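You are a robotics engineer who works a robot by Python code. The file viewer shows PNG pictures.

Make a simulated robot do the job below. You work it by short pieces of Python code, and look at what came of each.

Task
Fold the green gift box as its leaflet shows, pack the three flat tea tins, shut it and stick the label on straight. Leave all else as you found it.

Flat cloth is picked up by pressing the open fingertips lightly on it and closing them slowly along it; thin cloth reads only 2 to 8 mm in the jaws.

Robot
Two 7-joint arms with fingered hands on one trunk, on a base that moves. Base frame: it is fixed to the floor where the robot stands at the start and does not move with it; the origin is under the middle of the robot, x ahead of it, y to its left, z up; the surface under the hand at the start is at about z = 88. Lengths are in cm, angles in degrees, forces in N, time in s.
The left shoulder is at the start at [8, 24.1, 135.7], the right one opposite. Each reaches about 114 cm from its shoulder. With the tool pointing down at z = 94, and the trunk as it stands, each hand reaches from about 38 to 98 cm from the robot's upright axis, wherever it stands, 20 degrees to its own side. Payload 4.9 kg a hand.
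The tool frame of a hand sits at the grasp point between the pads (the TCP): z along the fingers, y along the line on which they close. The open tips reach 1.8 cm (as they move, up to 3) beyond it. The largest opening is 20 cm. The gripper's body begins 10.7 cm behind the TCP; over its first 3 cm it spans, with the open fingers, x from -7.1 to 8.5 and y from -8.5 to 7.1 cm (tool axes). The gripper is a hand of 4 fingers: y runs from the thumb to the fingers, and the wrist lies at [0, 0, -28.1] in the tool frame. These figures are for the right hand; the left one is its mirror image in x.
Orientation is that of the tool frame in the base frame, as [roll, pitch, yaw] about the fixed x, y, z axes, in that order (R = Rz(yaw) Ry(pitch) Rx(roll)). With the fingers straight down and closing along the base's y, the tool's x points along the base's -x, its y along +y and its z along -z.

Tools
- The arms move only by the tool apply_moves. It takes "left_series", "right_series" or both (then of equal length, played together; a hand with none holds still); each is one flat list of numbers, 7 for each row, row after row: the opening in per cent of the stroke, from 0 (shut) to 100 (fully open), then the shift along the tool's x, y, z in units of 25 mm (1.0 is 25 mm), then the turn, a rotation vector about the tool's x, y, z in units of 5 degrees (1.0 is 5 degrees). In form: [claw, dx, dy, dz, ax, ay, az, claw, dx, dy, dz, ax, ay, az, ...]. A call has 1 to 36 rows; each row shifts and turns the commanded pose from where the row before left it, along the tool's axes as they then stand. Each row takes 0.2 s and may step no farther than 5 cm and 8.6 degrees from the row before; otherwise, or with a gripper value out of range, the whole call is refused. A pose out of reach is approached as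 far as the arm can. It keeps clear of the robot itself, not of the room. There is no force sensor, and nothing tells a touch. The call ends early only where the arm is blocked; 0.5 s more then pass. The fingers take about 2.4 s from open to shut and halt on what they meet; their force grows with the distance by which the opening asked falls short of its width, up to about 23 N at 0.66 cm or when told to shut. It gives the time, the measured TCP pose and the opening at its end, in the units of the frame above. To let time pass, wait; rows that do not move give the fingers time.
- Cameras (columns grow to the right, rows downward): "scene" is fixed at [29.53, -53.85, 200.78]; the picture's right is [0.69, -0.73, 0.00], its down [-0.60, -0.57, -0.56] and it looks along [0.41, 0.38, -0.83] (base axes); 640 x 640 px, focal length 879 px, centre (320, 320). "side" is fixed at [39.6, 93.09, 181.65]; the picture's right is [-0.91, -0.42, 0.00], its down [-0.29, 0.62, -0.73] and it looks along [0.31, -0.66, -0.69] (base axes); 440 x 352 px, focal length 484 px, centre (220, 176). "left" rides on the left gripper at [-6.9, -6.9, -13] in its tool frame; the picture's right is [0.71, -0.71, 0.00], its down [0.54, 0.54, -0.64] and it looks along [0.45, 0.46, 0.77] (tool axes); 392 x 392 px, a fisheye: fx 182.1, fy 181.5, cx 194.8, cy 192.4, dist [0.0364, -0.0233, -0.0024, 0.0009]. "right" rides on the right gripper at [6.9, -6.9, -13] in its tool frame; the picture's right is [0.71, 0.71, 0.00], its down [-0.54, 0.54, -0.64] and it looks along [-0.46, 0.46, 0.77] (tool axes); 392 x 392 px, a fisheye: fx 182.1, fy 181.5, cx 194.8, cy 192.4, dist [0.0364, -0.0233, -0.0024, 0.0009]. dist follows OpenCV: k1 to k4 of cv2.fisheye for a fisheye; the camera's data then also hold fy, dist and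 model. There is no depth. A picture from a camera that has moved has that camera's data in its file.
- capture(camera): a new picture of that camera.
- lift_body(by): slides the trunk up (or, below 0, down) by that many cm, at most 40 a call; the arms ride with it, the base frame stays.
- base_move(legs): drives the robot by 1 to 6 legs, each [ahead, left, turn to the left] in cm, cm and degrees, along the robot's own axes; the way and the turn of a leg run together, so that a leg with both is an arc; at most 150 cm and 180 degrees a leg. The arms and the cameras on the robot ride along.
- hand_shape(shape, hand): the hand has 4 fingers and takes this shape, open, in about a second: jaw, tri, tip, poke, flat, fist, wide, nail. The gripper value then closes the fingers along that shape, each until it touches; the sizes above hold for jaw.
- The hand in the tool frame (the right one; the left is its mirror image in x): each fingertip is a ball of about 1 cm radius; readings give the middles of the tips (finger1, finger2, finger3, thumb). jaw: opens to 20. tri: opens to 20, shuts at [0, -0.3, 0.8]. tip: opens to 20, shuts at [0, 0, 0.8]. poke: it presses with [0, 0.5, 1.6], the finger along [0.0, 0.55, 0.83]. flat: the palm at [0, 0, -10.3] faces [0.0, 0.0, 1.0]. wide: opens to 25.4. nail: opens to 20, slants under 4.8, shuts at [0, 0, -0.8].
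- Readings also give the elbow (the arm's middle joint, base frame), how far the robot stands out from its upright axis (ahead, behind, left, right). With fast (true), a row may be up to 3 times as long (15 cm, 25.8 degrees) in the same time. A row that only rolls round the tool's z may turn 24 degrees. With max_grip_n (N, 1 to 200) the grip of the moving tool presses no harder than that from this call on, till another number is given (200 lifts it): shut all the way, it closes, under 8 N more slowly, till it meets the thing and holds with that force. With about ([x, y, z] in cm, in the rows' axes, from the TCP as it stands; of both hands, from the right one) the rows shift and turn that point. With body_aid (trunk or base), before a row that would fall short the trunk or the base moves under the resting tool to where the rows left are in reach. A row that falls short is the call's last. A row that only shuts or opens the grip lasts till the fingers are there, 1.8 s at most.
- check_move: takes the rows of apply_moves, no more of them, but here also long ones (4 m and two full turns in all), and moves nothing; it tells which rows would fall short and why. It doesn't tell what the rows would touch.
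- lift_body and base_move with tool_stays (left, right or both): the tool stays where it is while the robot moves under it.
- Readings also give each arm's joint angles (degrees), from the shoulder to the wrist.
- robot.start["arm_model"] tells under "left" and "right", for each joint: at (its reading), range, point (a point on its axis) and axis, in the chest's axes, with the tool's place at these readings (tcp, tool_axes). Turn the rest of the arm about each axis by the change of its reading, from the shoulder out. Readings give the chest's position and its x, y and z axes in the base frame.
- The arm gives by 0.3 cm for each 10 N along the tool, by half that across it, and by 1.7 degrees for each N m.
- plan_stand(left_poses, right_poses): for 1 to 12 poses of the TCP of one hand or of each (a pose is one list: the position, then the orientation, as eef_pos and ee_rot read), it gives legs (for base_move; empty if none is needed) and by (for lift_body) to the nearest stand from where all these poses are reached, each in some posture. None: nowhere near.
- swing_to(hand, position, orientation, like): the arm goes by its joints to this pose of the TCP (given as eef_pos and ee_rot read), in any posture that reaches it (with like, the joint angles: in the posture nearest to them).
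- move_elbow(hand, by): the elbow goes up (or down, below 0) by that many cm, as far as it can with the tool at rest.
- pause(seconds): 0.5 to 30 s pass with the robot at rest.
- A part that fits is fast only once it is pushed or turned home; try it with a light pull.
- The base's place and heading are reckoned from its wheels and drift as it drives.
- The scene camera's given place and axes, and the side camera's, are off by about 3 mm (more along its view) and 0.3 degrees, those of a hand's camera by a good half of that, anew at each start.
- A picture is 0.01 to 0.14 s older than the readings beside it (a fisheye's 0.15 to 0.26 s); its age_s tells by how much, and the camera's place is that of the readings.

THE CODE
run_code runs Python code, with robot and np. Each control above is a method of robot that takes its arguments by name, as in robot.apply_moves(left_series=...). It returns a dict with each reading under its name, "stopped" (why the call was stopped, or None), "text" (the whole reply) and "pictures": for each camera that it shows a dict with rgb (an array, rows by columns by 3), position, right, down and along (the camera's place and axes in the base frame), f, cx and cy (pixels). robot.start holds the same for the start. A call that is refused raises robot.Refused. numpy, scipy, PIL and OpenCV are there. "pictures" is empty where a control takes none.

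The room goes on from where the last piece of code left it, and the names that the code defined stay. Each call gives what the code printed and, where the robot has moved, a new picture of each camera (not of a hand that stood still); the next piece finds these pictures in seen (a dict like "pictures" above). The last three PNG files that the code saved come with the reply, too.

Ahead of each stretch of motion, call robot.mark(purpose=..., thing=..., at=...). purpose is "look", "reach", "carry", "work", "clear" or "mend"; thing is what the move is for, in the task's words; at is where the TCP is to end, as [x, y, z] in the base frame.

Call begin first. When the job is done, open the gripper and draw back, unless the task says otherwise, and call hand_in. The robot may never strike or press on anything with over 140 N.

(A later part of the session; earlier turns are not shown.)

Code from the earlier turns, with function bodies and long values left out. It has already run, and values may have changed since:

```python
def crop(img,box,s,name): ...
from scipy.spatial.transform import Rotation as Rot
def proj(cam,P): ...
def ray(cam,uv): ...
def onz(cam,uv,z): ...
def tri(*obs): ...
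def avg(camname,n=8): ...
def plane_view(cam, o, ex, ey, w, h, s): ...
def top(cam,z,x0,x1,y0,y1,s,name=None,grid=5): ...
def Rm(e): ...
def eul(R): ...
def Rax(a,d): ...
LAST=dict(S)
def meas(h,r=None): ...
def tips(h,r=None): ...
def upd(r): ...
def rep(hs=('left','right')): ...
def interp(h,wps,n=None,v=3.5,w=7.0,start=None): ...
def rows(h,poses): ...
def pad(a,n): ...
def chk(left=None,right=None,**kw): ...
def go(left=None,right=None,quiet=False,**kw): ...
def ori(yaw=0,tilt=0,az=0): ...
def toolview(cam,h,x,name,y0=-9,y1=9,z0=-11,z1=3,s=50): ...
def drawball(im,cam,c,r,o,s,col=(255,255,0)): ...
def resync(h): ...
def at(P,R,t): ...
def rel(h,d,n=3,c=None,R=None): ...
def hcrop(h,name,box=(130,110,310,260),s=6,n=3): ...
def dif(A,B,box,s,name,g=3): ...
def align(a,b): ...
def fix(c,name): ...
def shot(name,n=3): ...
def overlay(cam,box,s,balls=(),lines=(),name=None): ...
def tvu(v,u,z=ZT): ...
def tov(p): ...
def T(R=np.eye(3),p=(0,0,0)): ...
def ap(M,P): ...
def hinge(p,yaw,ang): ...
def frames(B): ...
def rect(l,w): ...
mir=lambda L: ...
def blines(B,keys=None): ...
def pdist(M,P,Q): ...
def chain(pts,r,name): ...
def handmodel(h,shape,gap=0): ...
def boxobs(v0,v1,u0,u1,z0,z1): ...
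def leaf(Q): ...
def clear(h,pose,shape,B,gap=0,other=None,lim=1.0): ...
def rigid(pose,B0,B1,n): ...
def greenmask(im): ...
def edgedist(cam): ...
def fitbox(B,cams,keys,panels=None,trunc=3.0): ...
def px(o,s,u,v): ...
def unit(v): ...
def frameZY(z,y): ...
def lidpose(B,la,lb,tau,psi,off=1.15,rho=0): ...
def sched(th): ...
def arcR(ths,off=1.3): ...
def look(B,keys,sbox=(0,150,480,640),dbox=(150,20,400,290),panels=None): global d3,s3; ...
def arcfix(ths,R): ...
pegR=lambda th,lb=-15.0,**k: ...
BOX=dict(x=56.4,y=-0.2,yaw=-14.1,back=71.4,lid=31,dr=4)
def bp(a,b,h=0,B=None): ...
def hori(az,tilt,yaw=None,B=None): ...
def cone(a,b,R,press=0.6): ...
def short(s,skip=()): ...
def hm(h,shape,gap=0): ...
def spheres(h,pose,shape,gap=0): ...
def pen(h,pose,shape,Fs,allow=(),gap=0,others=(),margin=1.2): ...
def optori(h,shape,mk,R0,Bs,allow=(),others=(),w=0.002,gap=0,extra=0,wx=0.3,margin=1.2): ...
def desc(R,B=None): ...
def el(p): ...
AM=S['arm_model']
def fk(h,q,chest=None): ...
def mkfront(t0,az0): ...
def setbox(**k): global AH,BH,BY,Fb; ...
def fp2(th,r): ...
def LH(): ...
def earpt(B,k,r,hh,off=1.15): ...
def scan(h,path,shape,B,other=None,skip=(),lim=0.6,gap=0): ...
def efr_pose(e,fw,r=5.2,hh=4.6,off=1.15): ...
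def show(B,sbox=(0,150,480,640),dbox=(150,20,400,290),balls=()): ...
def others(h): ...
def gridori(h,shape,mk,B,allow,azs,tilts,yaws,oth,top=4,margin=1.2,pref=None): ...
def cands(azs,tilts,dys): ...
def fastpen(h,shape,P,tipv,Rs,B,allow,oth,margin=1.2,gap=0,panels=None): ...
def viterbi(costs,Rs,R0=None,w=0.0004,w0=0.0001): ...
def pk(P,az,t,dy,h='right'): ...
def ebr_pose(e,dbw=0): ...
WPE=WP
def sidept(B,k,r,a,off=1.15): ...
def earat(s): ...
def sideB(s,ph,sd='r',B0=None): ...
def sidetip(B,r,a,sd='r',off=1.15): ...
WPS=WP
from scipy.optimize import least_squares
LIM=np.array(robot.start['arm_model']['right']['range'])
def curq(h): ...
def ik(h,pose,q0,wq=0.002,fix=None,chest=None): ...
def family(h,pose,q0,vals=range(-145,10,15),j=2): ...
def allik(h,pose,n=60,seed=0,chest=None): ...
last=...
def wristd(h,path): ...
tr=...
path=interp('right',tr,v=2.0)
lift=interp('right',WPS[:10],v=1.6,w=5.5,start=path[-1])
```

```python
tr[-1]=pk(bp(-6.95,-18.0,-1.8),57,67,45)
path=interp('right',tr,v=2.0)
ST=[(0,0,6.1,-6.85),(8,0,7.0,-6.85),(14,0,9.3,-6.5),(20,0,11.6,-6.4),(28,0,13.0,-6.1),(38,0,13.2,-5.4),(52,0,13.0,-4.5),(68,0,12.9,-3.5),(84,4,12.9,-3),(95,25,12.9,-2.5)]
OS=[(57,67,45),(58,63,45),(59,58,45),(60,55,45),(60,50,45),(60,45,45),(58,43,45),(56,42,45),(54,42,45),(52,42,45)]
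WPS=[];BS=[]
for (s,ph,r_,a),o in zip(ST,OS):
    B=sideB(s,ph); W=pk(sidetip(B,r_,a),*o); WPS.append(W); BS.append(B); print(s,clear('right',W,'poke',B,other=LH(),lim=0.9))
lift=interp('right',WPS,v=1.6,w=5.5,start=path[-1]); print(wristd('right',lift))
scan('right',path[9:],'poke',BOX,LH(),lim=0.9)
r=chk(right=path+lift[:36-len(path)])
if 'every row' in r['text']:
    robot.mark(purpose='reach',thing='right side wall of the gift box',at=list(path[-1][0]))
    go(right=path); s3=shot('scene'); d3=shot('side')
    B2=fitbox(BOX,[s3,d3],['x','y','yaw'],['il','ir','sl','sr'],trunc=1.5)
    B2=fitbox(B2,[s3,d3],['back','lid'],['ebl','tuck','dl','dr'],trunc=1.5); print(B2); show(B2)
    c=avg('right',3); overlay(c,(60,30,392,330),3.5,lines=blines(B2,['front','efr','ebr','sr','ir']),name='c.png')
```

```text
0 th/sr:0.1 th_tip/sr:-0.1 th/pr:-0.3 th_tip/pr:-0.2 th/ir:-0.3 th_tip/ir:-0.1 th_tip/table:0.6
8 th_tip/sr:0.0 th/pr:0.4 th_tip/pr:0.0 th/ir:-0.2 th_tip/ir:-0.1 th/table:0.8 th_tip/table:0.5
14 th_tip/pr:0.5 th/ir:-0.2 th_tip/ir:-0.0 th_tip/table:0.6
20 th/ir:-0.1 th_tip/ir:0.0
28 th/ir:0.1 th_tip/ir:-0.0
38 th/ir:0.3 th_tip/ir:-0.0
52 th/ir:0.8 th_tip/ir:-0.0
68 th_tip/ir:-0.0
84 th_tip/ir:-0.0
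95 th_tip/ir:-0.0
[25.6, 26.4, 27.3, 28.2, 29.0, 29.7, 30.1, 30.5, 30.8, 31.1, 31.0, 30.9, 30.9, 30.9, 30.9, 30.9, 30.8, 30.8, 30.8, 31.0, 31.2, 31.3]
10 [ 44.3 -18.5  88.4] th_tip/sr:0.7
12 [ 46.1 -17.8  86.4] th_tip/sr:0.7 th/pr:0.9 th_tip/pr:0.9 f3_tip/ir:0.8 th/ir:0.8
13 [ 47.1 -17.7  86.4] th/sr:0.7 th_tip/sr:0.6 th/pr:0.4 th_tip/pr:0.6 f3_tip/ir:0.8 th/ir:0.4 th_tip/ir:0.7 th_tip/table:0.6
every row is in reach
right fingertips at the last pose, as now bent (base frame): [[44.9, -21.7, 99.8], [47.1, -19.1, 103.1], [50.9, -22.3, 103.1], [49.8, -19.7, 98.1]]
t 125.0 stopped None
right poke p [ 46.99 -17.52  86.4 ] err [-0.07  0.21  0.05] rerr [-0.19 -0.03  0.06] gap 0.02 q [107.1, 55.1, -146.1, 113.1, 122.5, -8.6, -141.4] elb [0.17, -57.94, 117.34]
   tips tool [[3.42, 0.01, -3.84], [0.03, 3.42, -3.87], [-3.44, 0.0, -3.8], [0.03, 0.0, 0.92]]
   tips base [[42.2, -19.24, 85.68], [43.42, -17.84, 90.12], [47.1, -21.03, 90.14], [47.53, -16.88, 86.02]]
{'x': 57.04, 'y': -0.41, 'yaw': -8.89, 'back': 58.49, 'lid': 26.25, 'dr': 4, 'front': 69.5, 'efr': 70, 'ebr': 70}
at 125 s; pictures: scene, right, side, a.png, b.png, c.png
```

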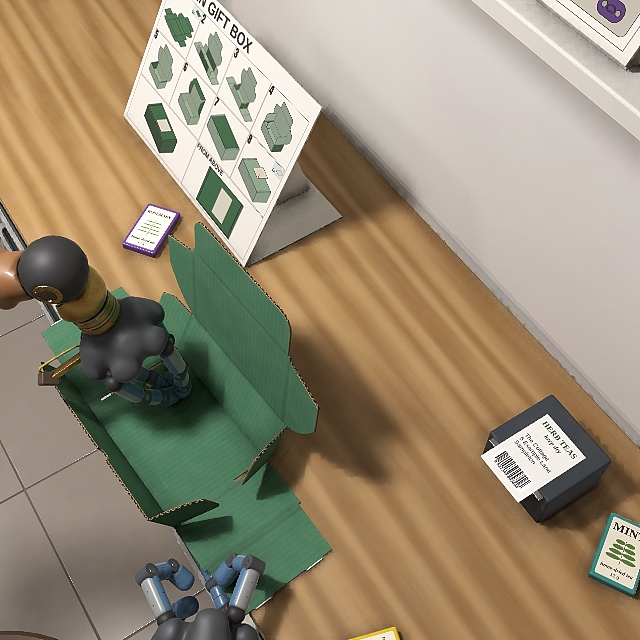

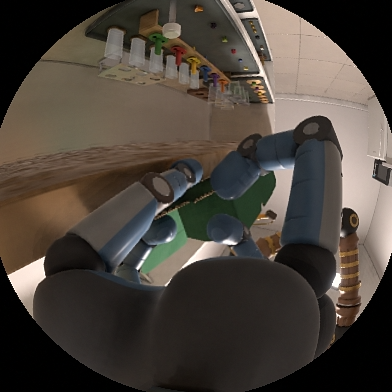

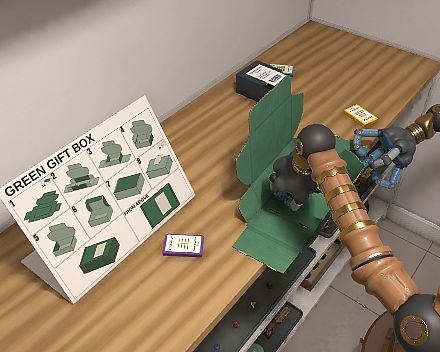

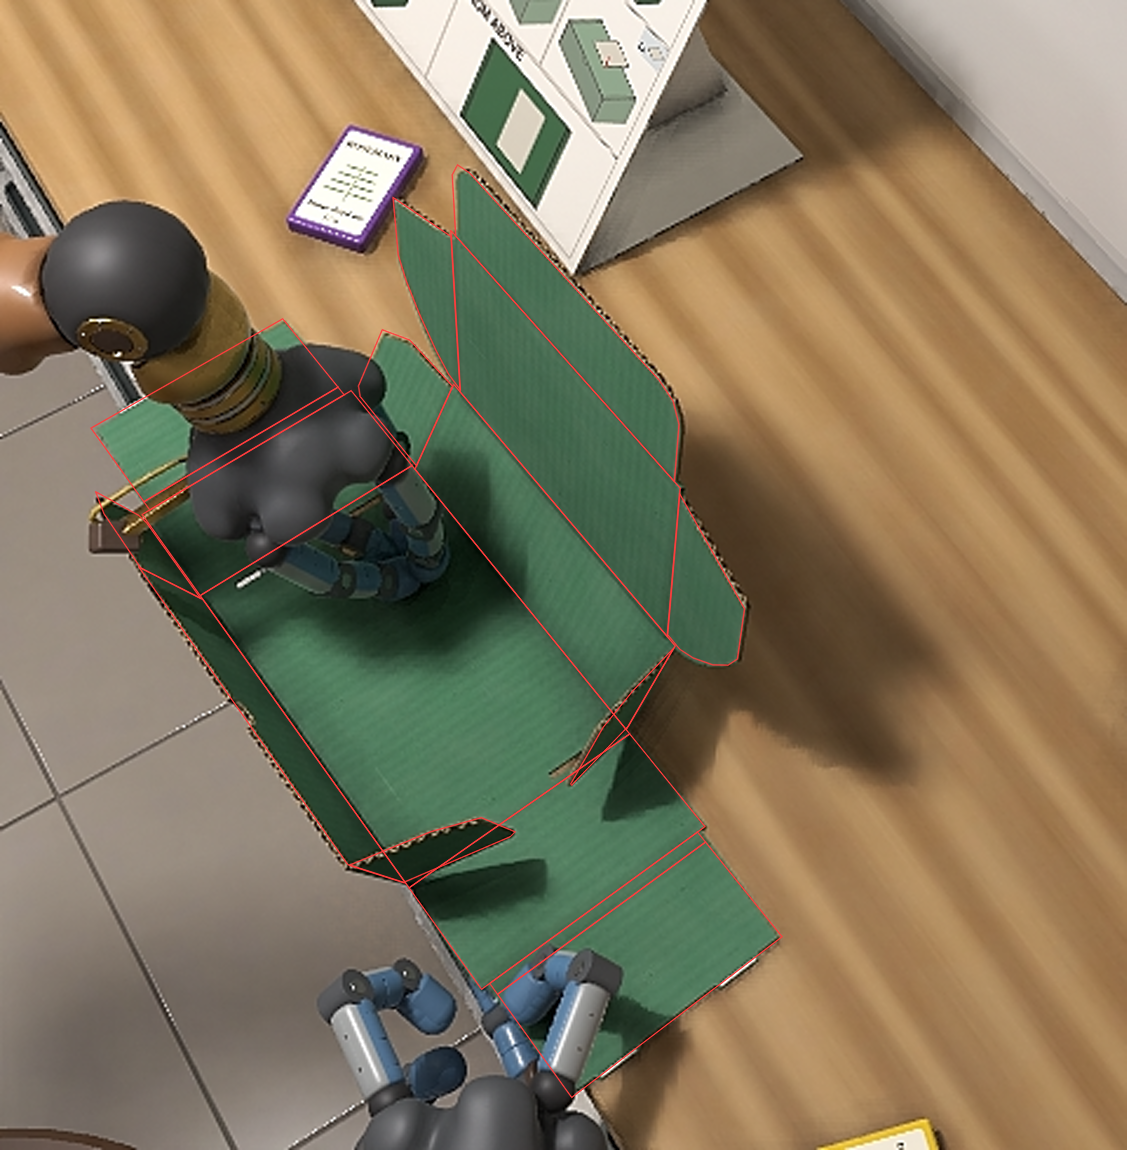

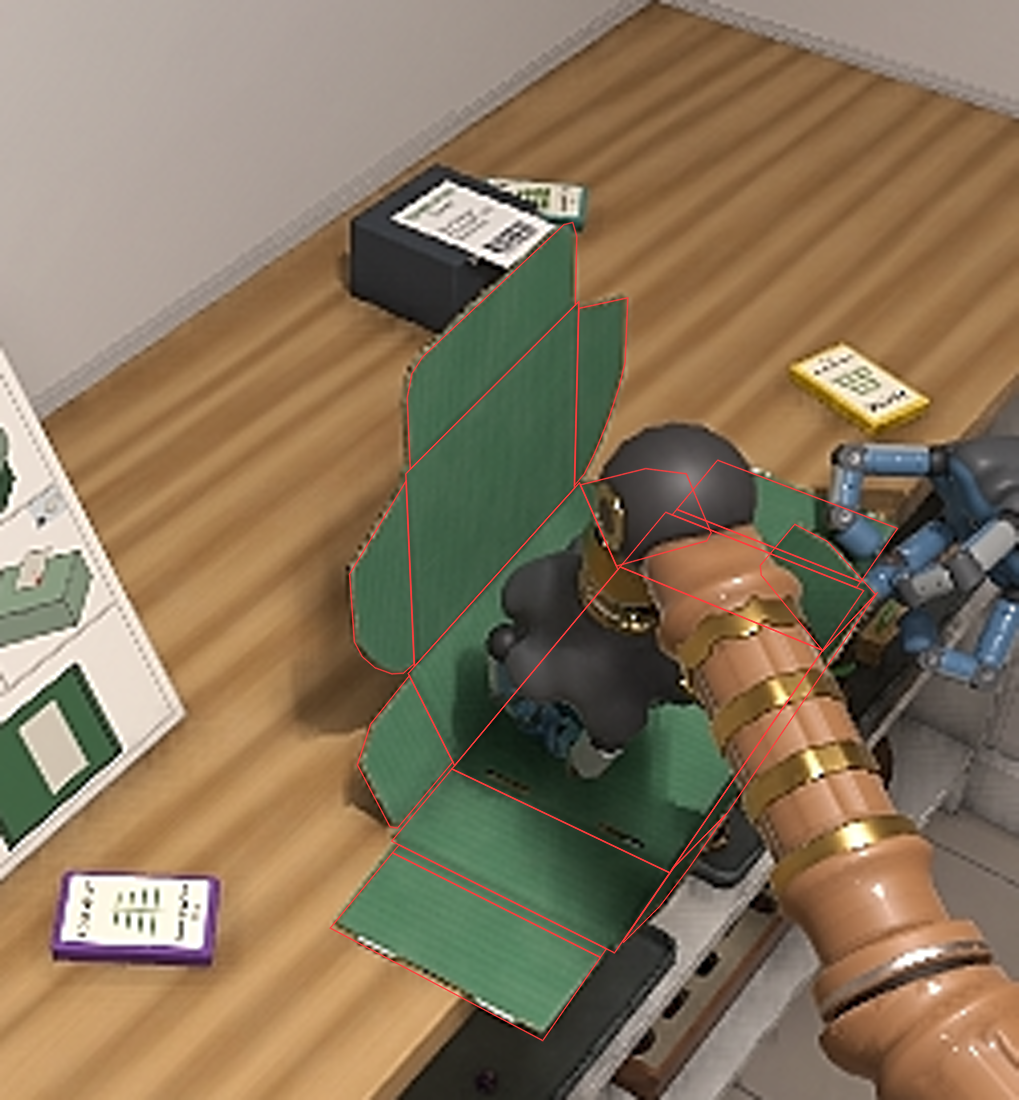

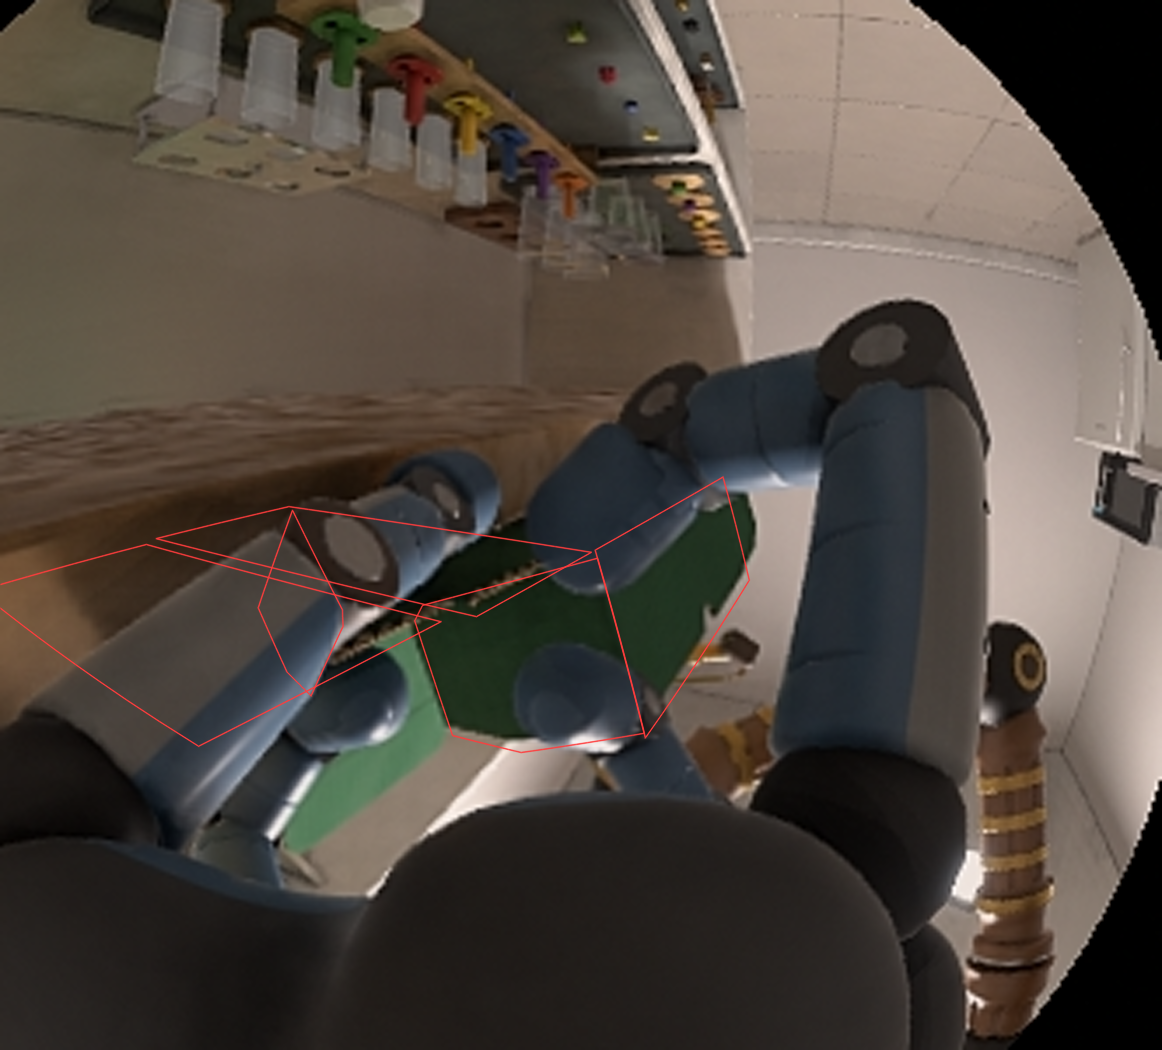

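```python
setbox(back=58.5,lid=26.2,ebr=72)
resync('right')
lift=interp('right',WPS,v=1.5,w=5.5)
r=chk(right=lift)
def view(B,h=None,keys=None,box=(40,20,392,330)):
    global s3,d3
    s3=shot('scene'); d3=shot('side'); show(B)
    if h:
        c=avg(h,3); overlay(c,box,3.3,lines=blines(B,keys),name='c.png')
if 'every row' in r['text']:
    robot.mark(purpose='work',thing='right side wall of the gift box',at=list(lift[-1][0]))
    go(right=lift); view(sideB(95,25),'right',['front','efr','ebr','sr','ir'])
```

```text
right hand would fall short: row 23 (row 23: joint 3, 5 at its end (1 is at the shoulder); short by 0.9 cm and 2.0 degrees; another posture of the arm reaches the last pose; with body_aid the robot looks for a place from which the rows are in reach)
right fingertips at the last pose, as now bent (base frame): [[48.1, -11.4, 102.5], [50.7, -9.0, 105.8], [54.1, -12.5, 105.8], [53.4, -9.8, 100.6]]
at 125 s; pictures: scene, side
```

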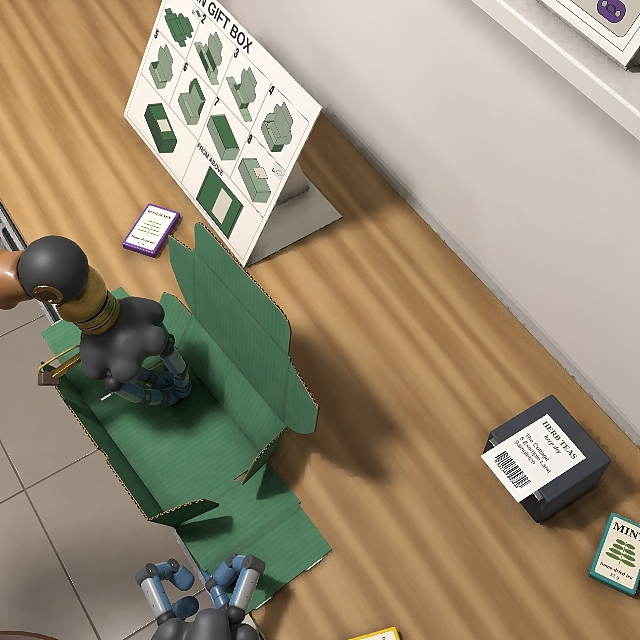

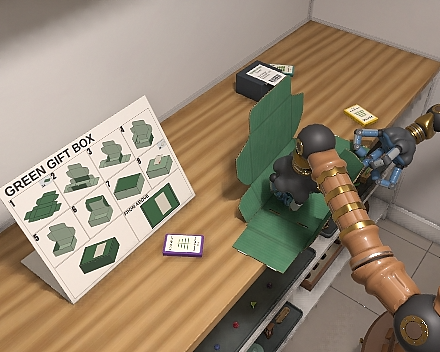

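```python
OS=[(57,67,45),(59,63,45),(62,58,45),(65,55,45),(68,51,45),(71,47,45),(74,44,45),(77,42,45),(79,40,45),(80,38,45)]
WPS=[];BS=[]; bad=False
for (s,ph,r_,a),o in zip(ST,OS):
    B=sideB(s,ph); W=pk(sidetip(B,r_,a),*o); WPS.append(W); BS.append(B); t=short(clear('right',W,'poke',B,other=LH(),lim=0.9),['th']); print(s,t)
    bad|=('-' in t)
lift=interp('right',WPS,v=1.5,w=5.5)
r=chk(right=lift)
if 'every row' in r['text'] and not bad:
    robot.mark(purpose='work',thing='right side wall of the gift box',at=list(lift[-1][0]))
    go(right=lift); view(sideB(95,25),'right',['front','efr','ebr','sr','ir'])
```

```text
0 
8 
14 
20 
28 
38 
52 
68 
84 
95 
every row is in reach
right fingertips at the last pose, as now bent (base frame): [[49.5, -13.5, 102.8], [50.7, -10.0, 105.8], [55.4, -11.4, 105.8], [53.3, -9.7, 100.6]]
t 130.1 stopped None
right poke p [ 53.24 -10.22 101.38] err [ 0.18 -0.12  0.04] rerr [ 0.1  -0.06 -0.15] gap 0.02 q [38.7, 110.3, -145.0, 128.2, 152.5, 11.7, -113.2] elb [42.79, -48.83, 158.21]
   tips tool [[3.42, 0.01, -3.84], [0.03, 3.42, -3.87], [-3.44, 0.0, -3.8], [0.01, 0.01, 0.78]]
   tips base [[49.56, -13.46, 102.91], [50.77, -9.9, 105.9], [55.4, -11.42, 105.87], [53.38, -9.76, 100.77]]
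at 130 s; pictures: scene, right, side, a.png, b.png, c.png
```

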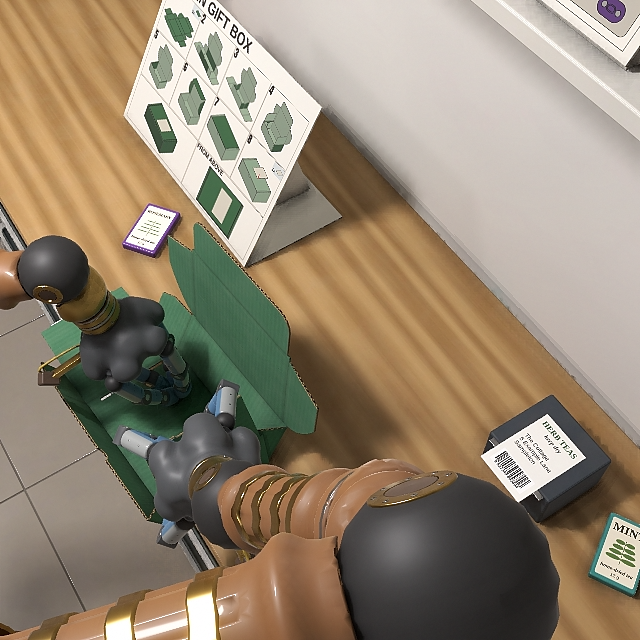

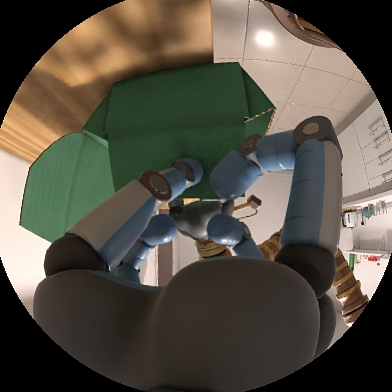

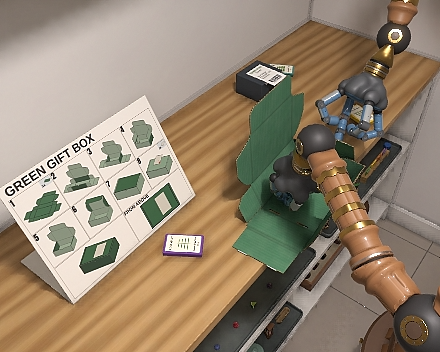

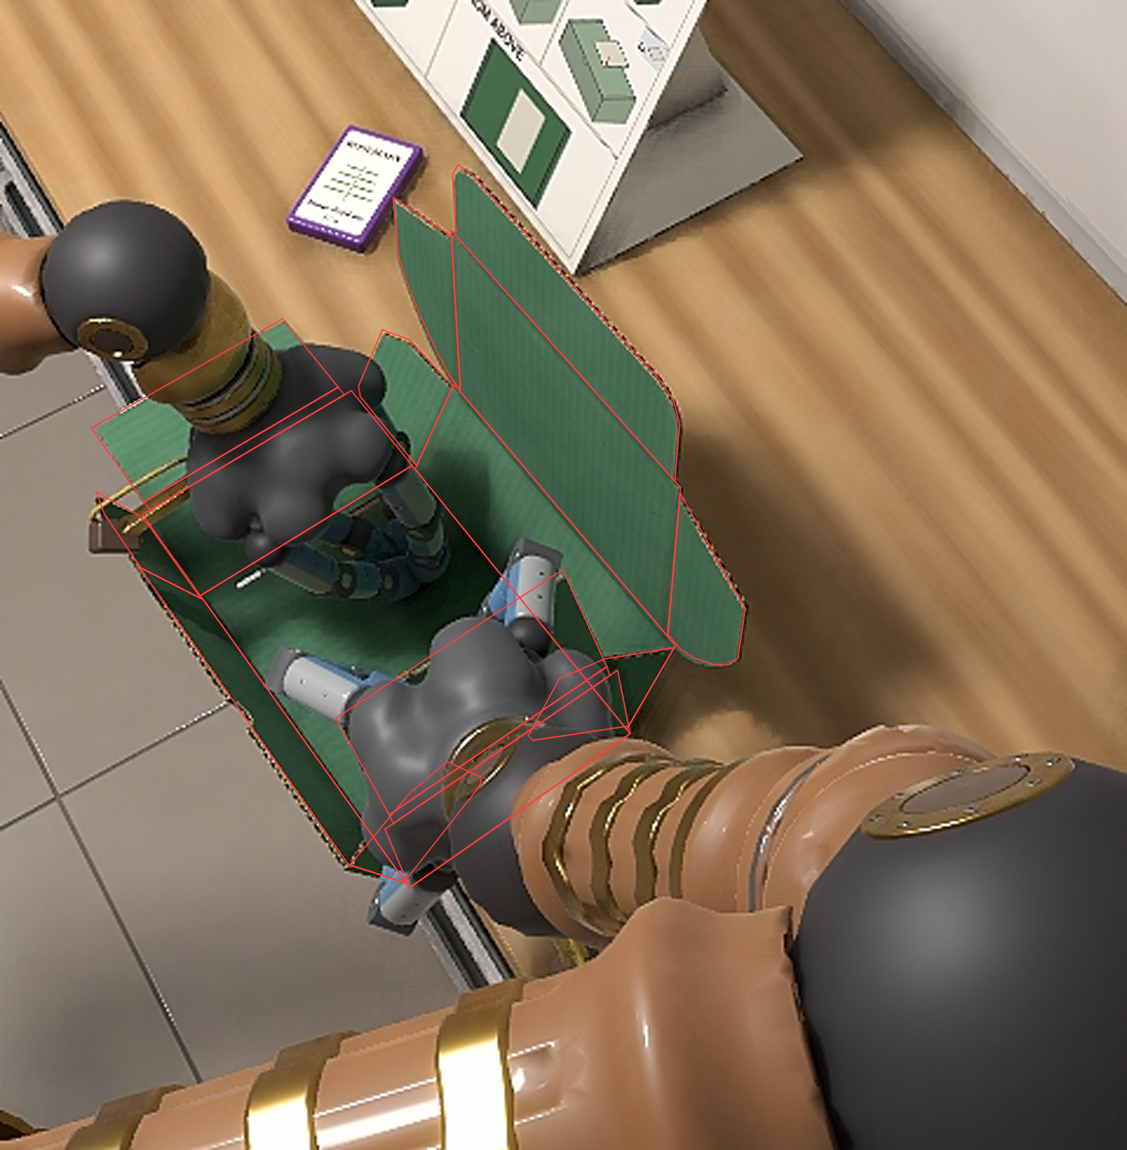

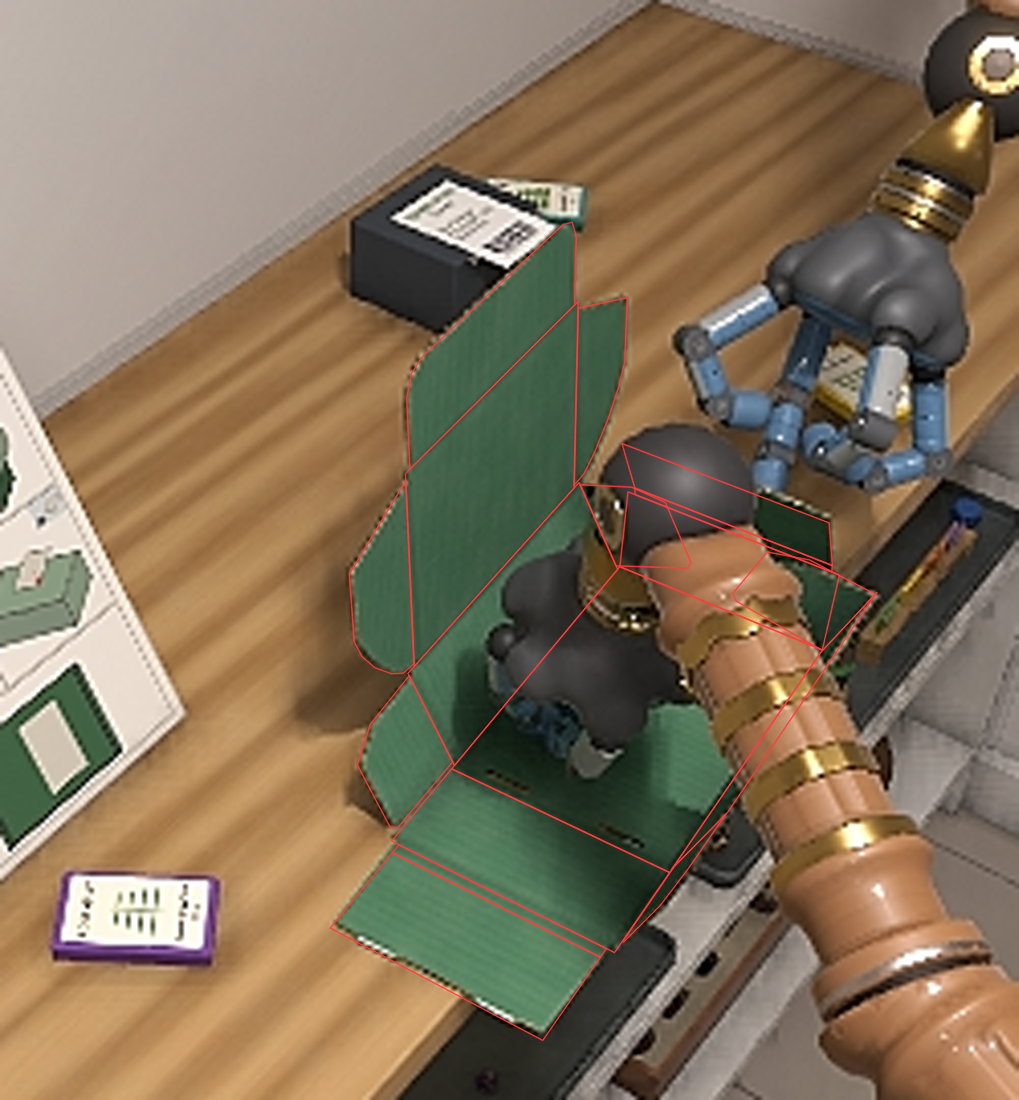

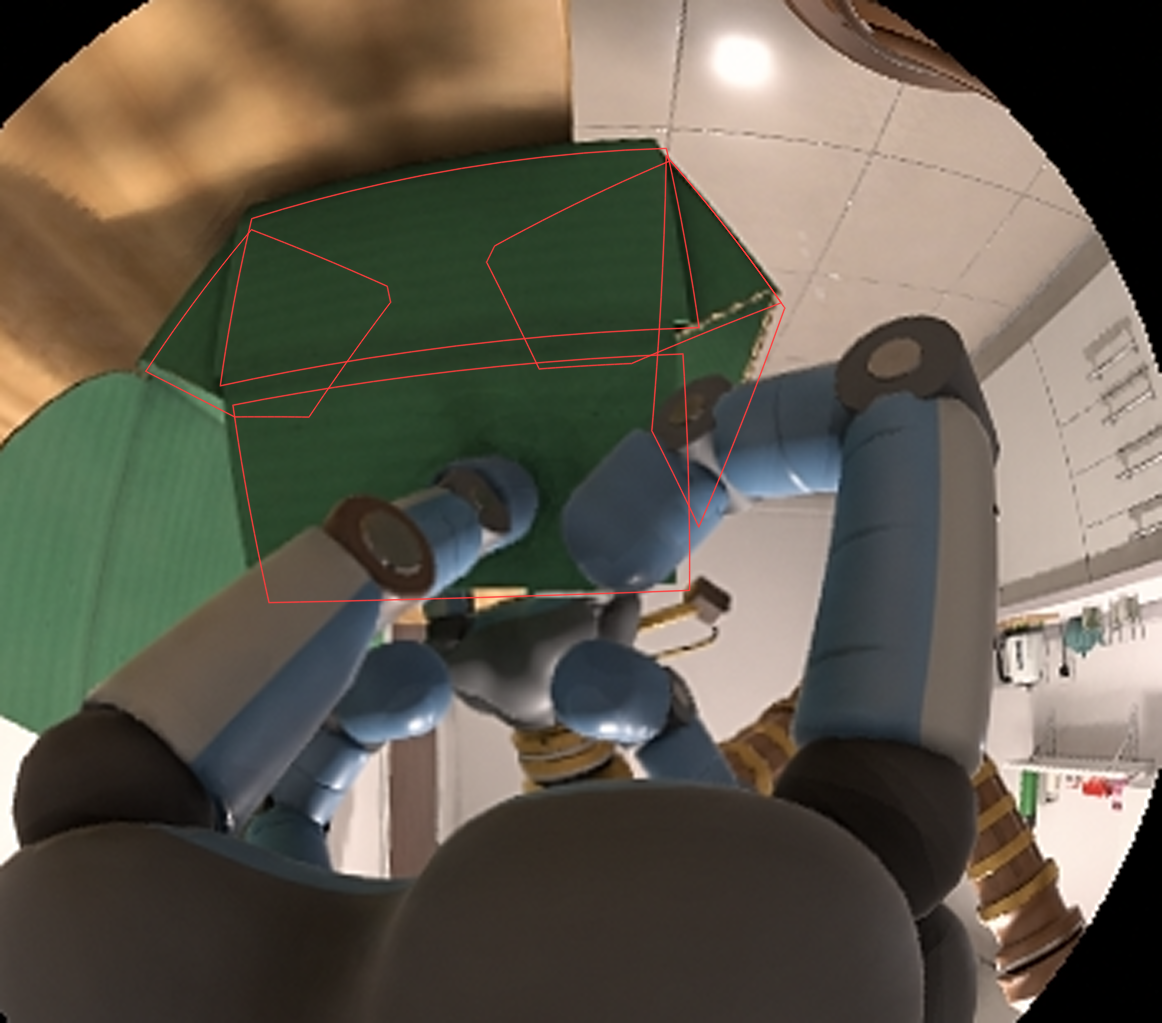

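```python
resync('right')
ST2=[(97,42,12.8,-2.3),(97,60,12.7,-2.0),(96,80,12.6,-1.8),(95,100,12.5,-1.6)]
OS2=[(83,38,38),(86,37,28),(88,36,18),(90,35,8)]
WPF=[];bad=False
for (s,ph,r_,a),o,bw,fw in zip(ST2,OS2,(60,64,75,84),(70,72,78,85)):
    B=sideB(s,ph,B0=dict(BOX,back=bw,front=fw,lid=min(26,91-bw))); W=pk(sidetip(B,r_,a),*o); WPF.append(W); t=clear('right',W,'poke',B,other=LH(),lim=0.9); print(s,ph,W[0].round(1),t)
path=interp('right',WPF,v=1.1,w=6)
r=chk(right=path)
if 'every row' in r['text']:
    robot.mark(purpose='work',thing='right inner side panel of the gift box',at=list(path[-1][0]))
    go(right=path); view(B,'right',['front','efr','ebr','sr','ir','back'])
```

```text
97 42 [ 53.5  -8.4 100.5] th_tip/ir:-0.0
97 60 [54.  -7.4 99.3] th_tip/ir:0.0
96 80 [54.3 -6.8 97.9] th_tip/ir:0.0
95 100 [54.5 -6.8 96.3] f3/lid:-0.3 f3/dr:0.7 th/pr:0.8 th/ir:0.6 th_tip/ir:0.0
every row is in reach
right fingertips at the last pose, as now bent (base frame): [[50.7, -8.8, 99.1], [54.0, -6.2, 101.4], [57.5, -9.1, 99.7], [54.5, -6.4, 95.6]]
t 132.4 stopped None
right poke p [54.28 -6.54 96.63] err [-0.2   0.23  0.29] rerr [0.27 0.17 0.1 ] gap 0.02 q [30.9, 105.3, -146.0, 118.9, 149.6, 4.1, -77.9] elb [47.08, -44.69, 154.66]
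   tips tool [[3.42, 0.01, -3.84], [0.03, 3.42, -3.87], [-3.44, 0.0, -3.8], [-0.03, 0.51, 0.51]]
   tips base [[50.55, -8.59, 99.51], [53.88, -5.94, 101.74], [57.39, -8.84, 100.0], [54.35, -5.83, 96.51]]
at 132 s; pictures: scene, right, side, a.png, b.png, c.png
```

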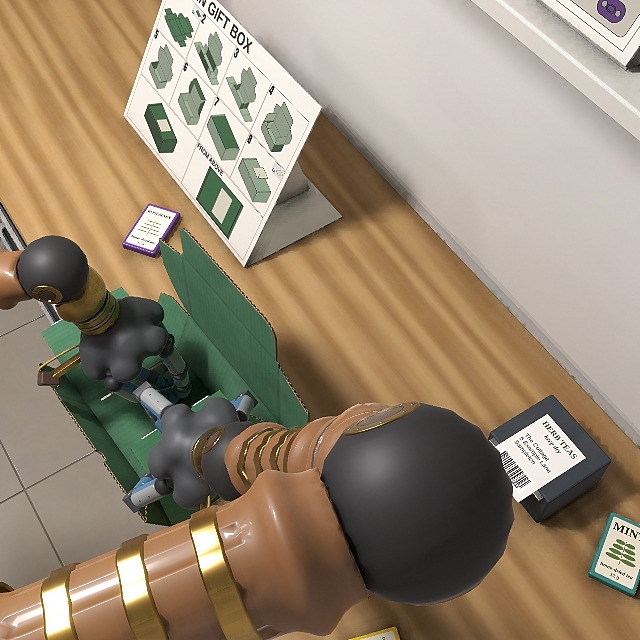

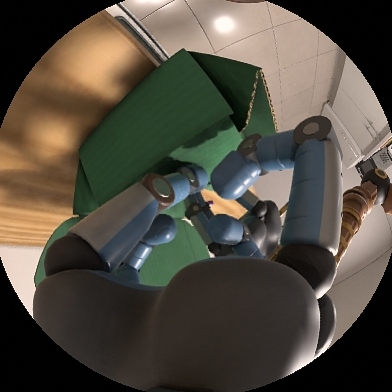

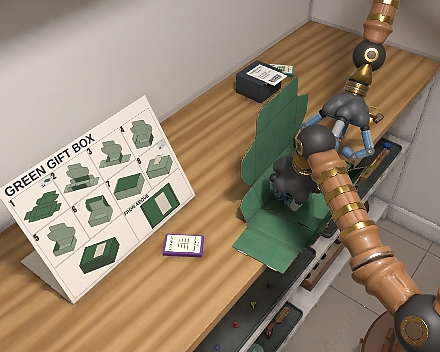

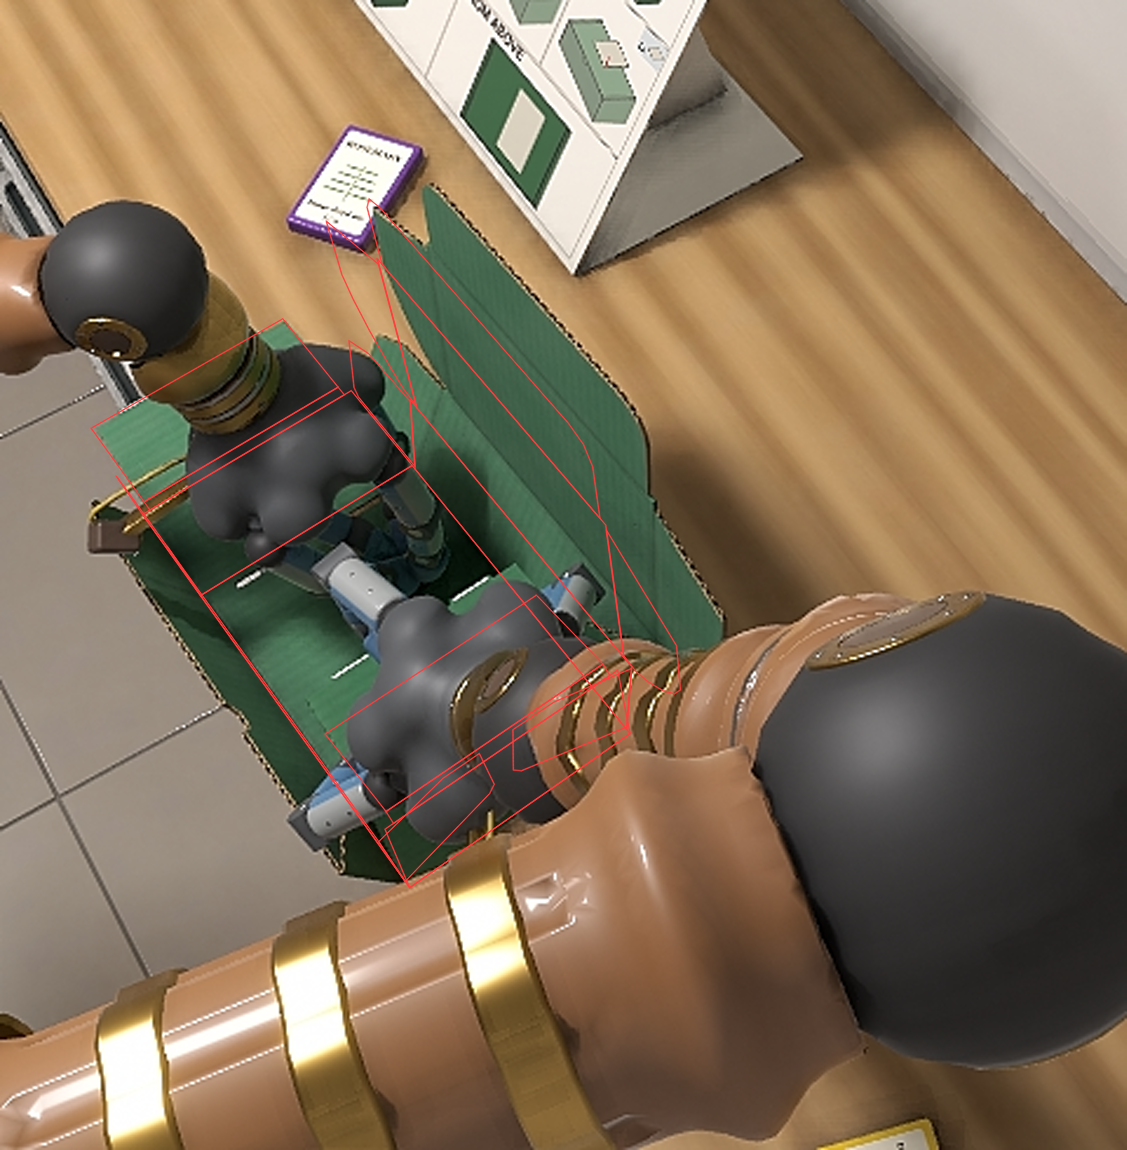

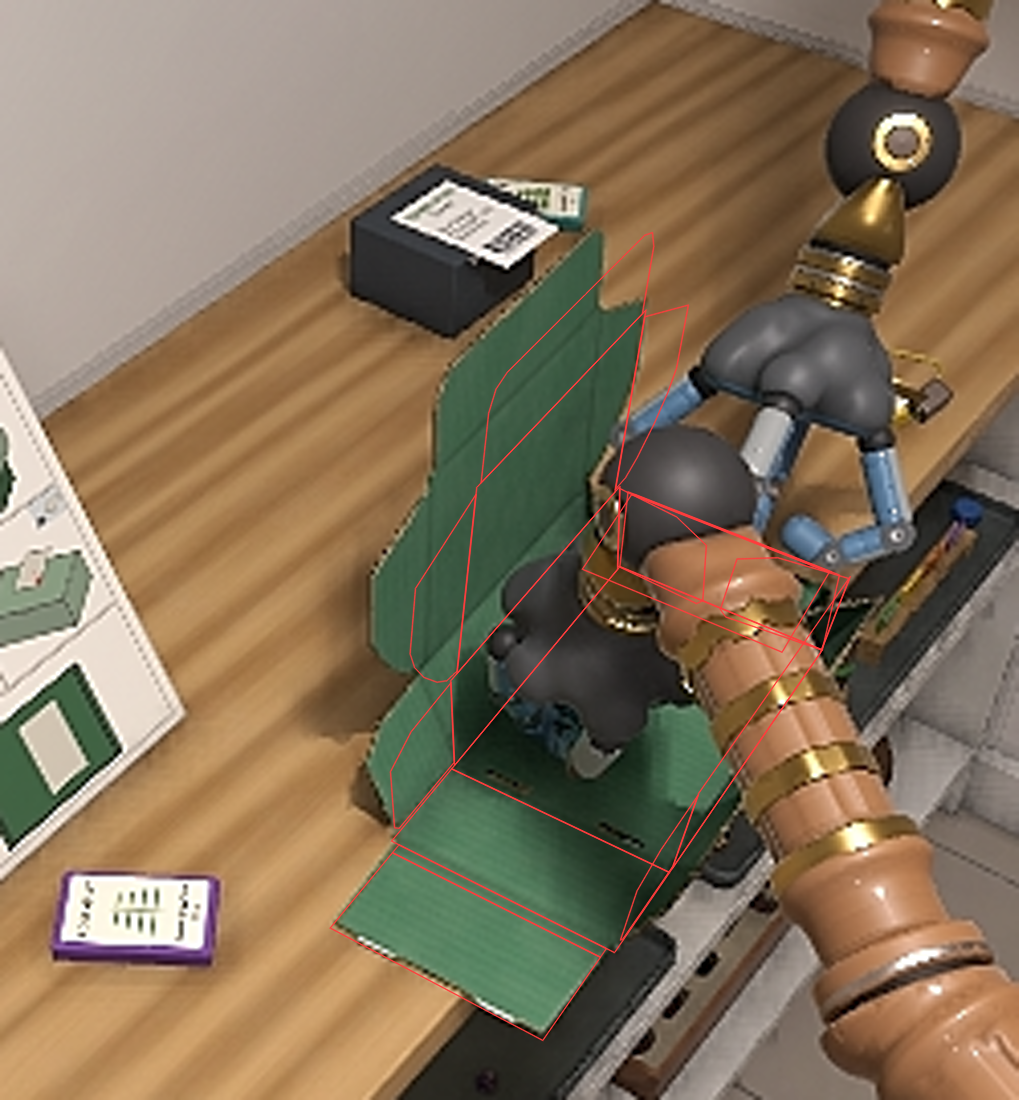

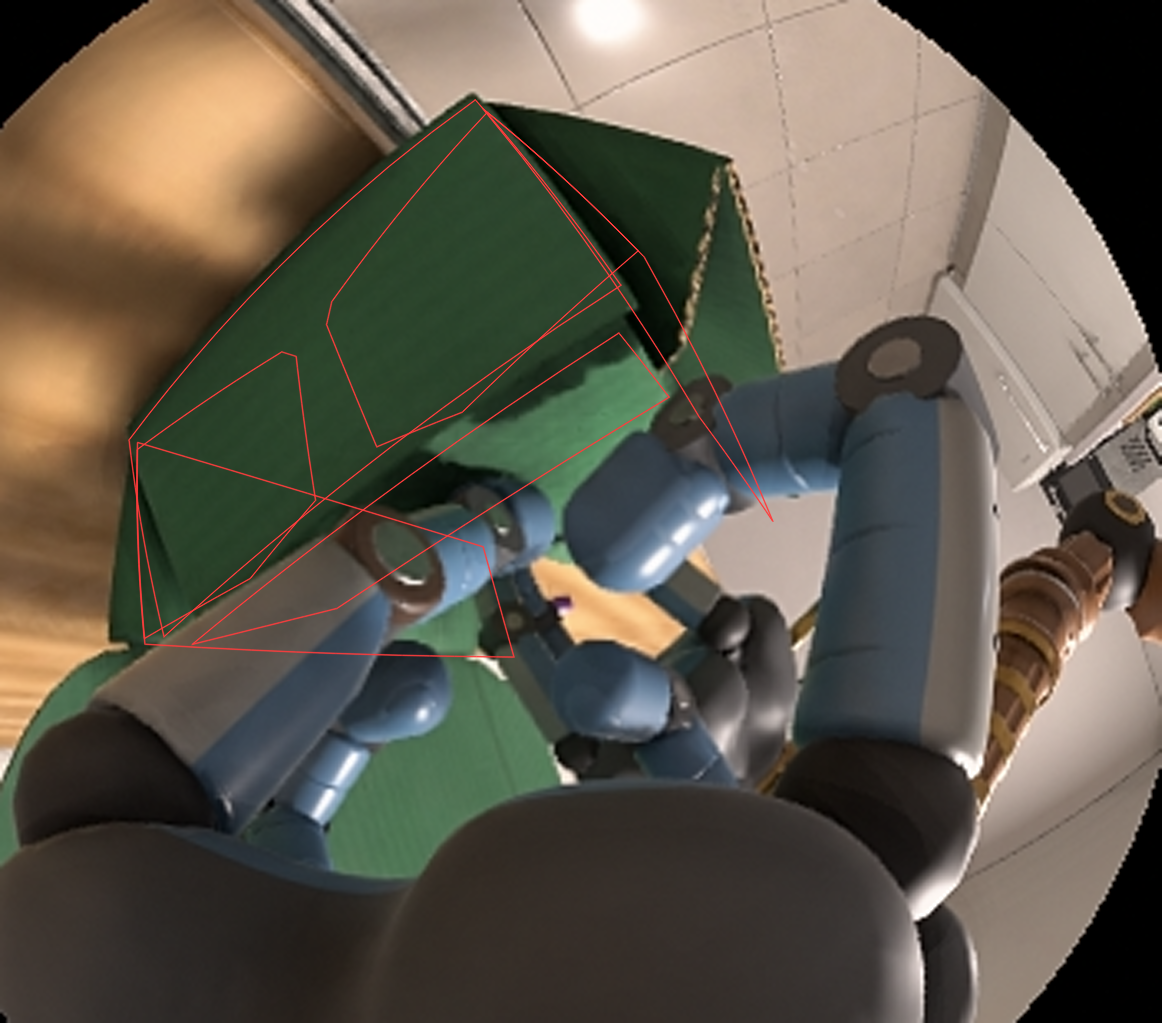

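```python
cl=avg('left',4); cr=avg('right',4)
def enh(img,g=0.6): return (255*(img/255.0)**g).astype(np.uint8)
crop(enh(cl['rgb']),(0,0,392,392),3,'a.png')
B=dict(BOX,sr=104,pr=30,ir=50,front=60,back=62,efr=122,ebr=118,lid=26)
B=fitbox(B,[s3,d3],['back','lid'],['ebl','tuck','dl'],trunc=1.5)
B=fitbox(B,[s3,d3],['front'],['front','efl'],trunc=1.5); print(B)
c2=dict(cr); c2['rgb']=enh(cr['rgb']); overlay(c2,(20,20,340,300),3.7,lines=blines(B,['front','efr','ebr','sr','ir','back']),name='c.png')
overlay(s3,(20,330,330,560),3.8,lines=blines(B),name='b.png');
```

```text
{'x': 57.06, 'y': -0.42, 'yaw': -8.85, 'back': 64.46, 'lid': 24.7, 'dr': 4, 'front': 67.09, 'efr': 122, 'ebr': 118, 'sr': 104, 'pr': 30, 'ir': 50}
at 132 s; pictures: a.png, c.png, b.png
```

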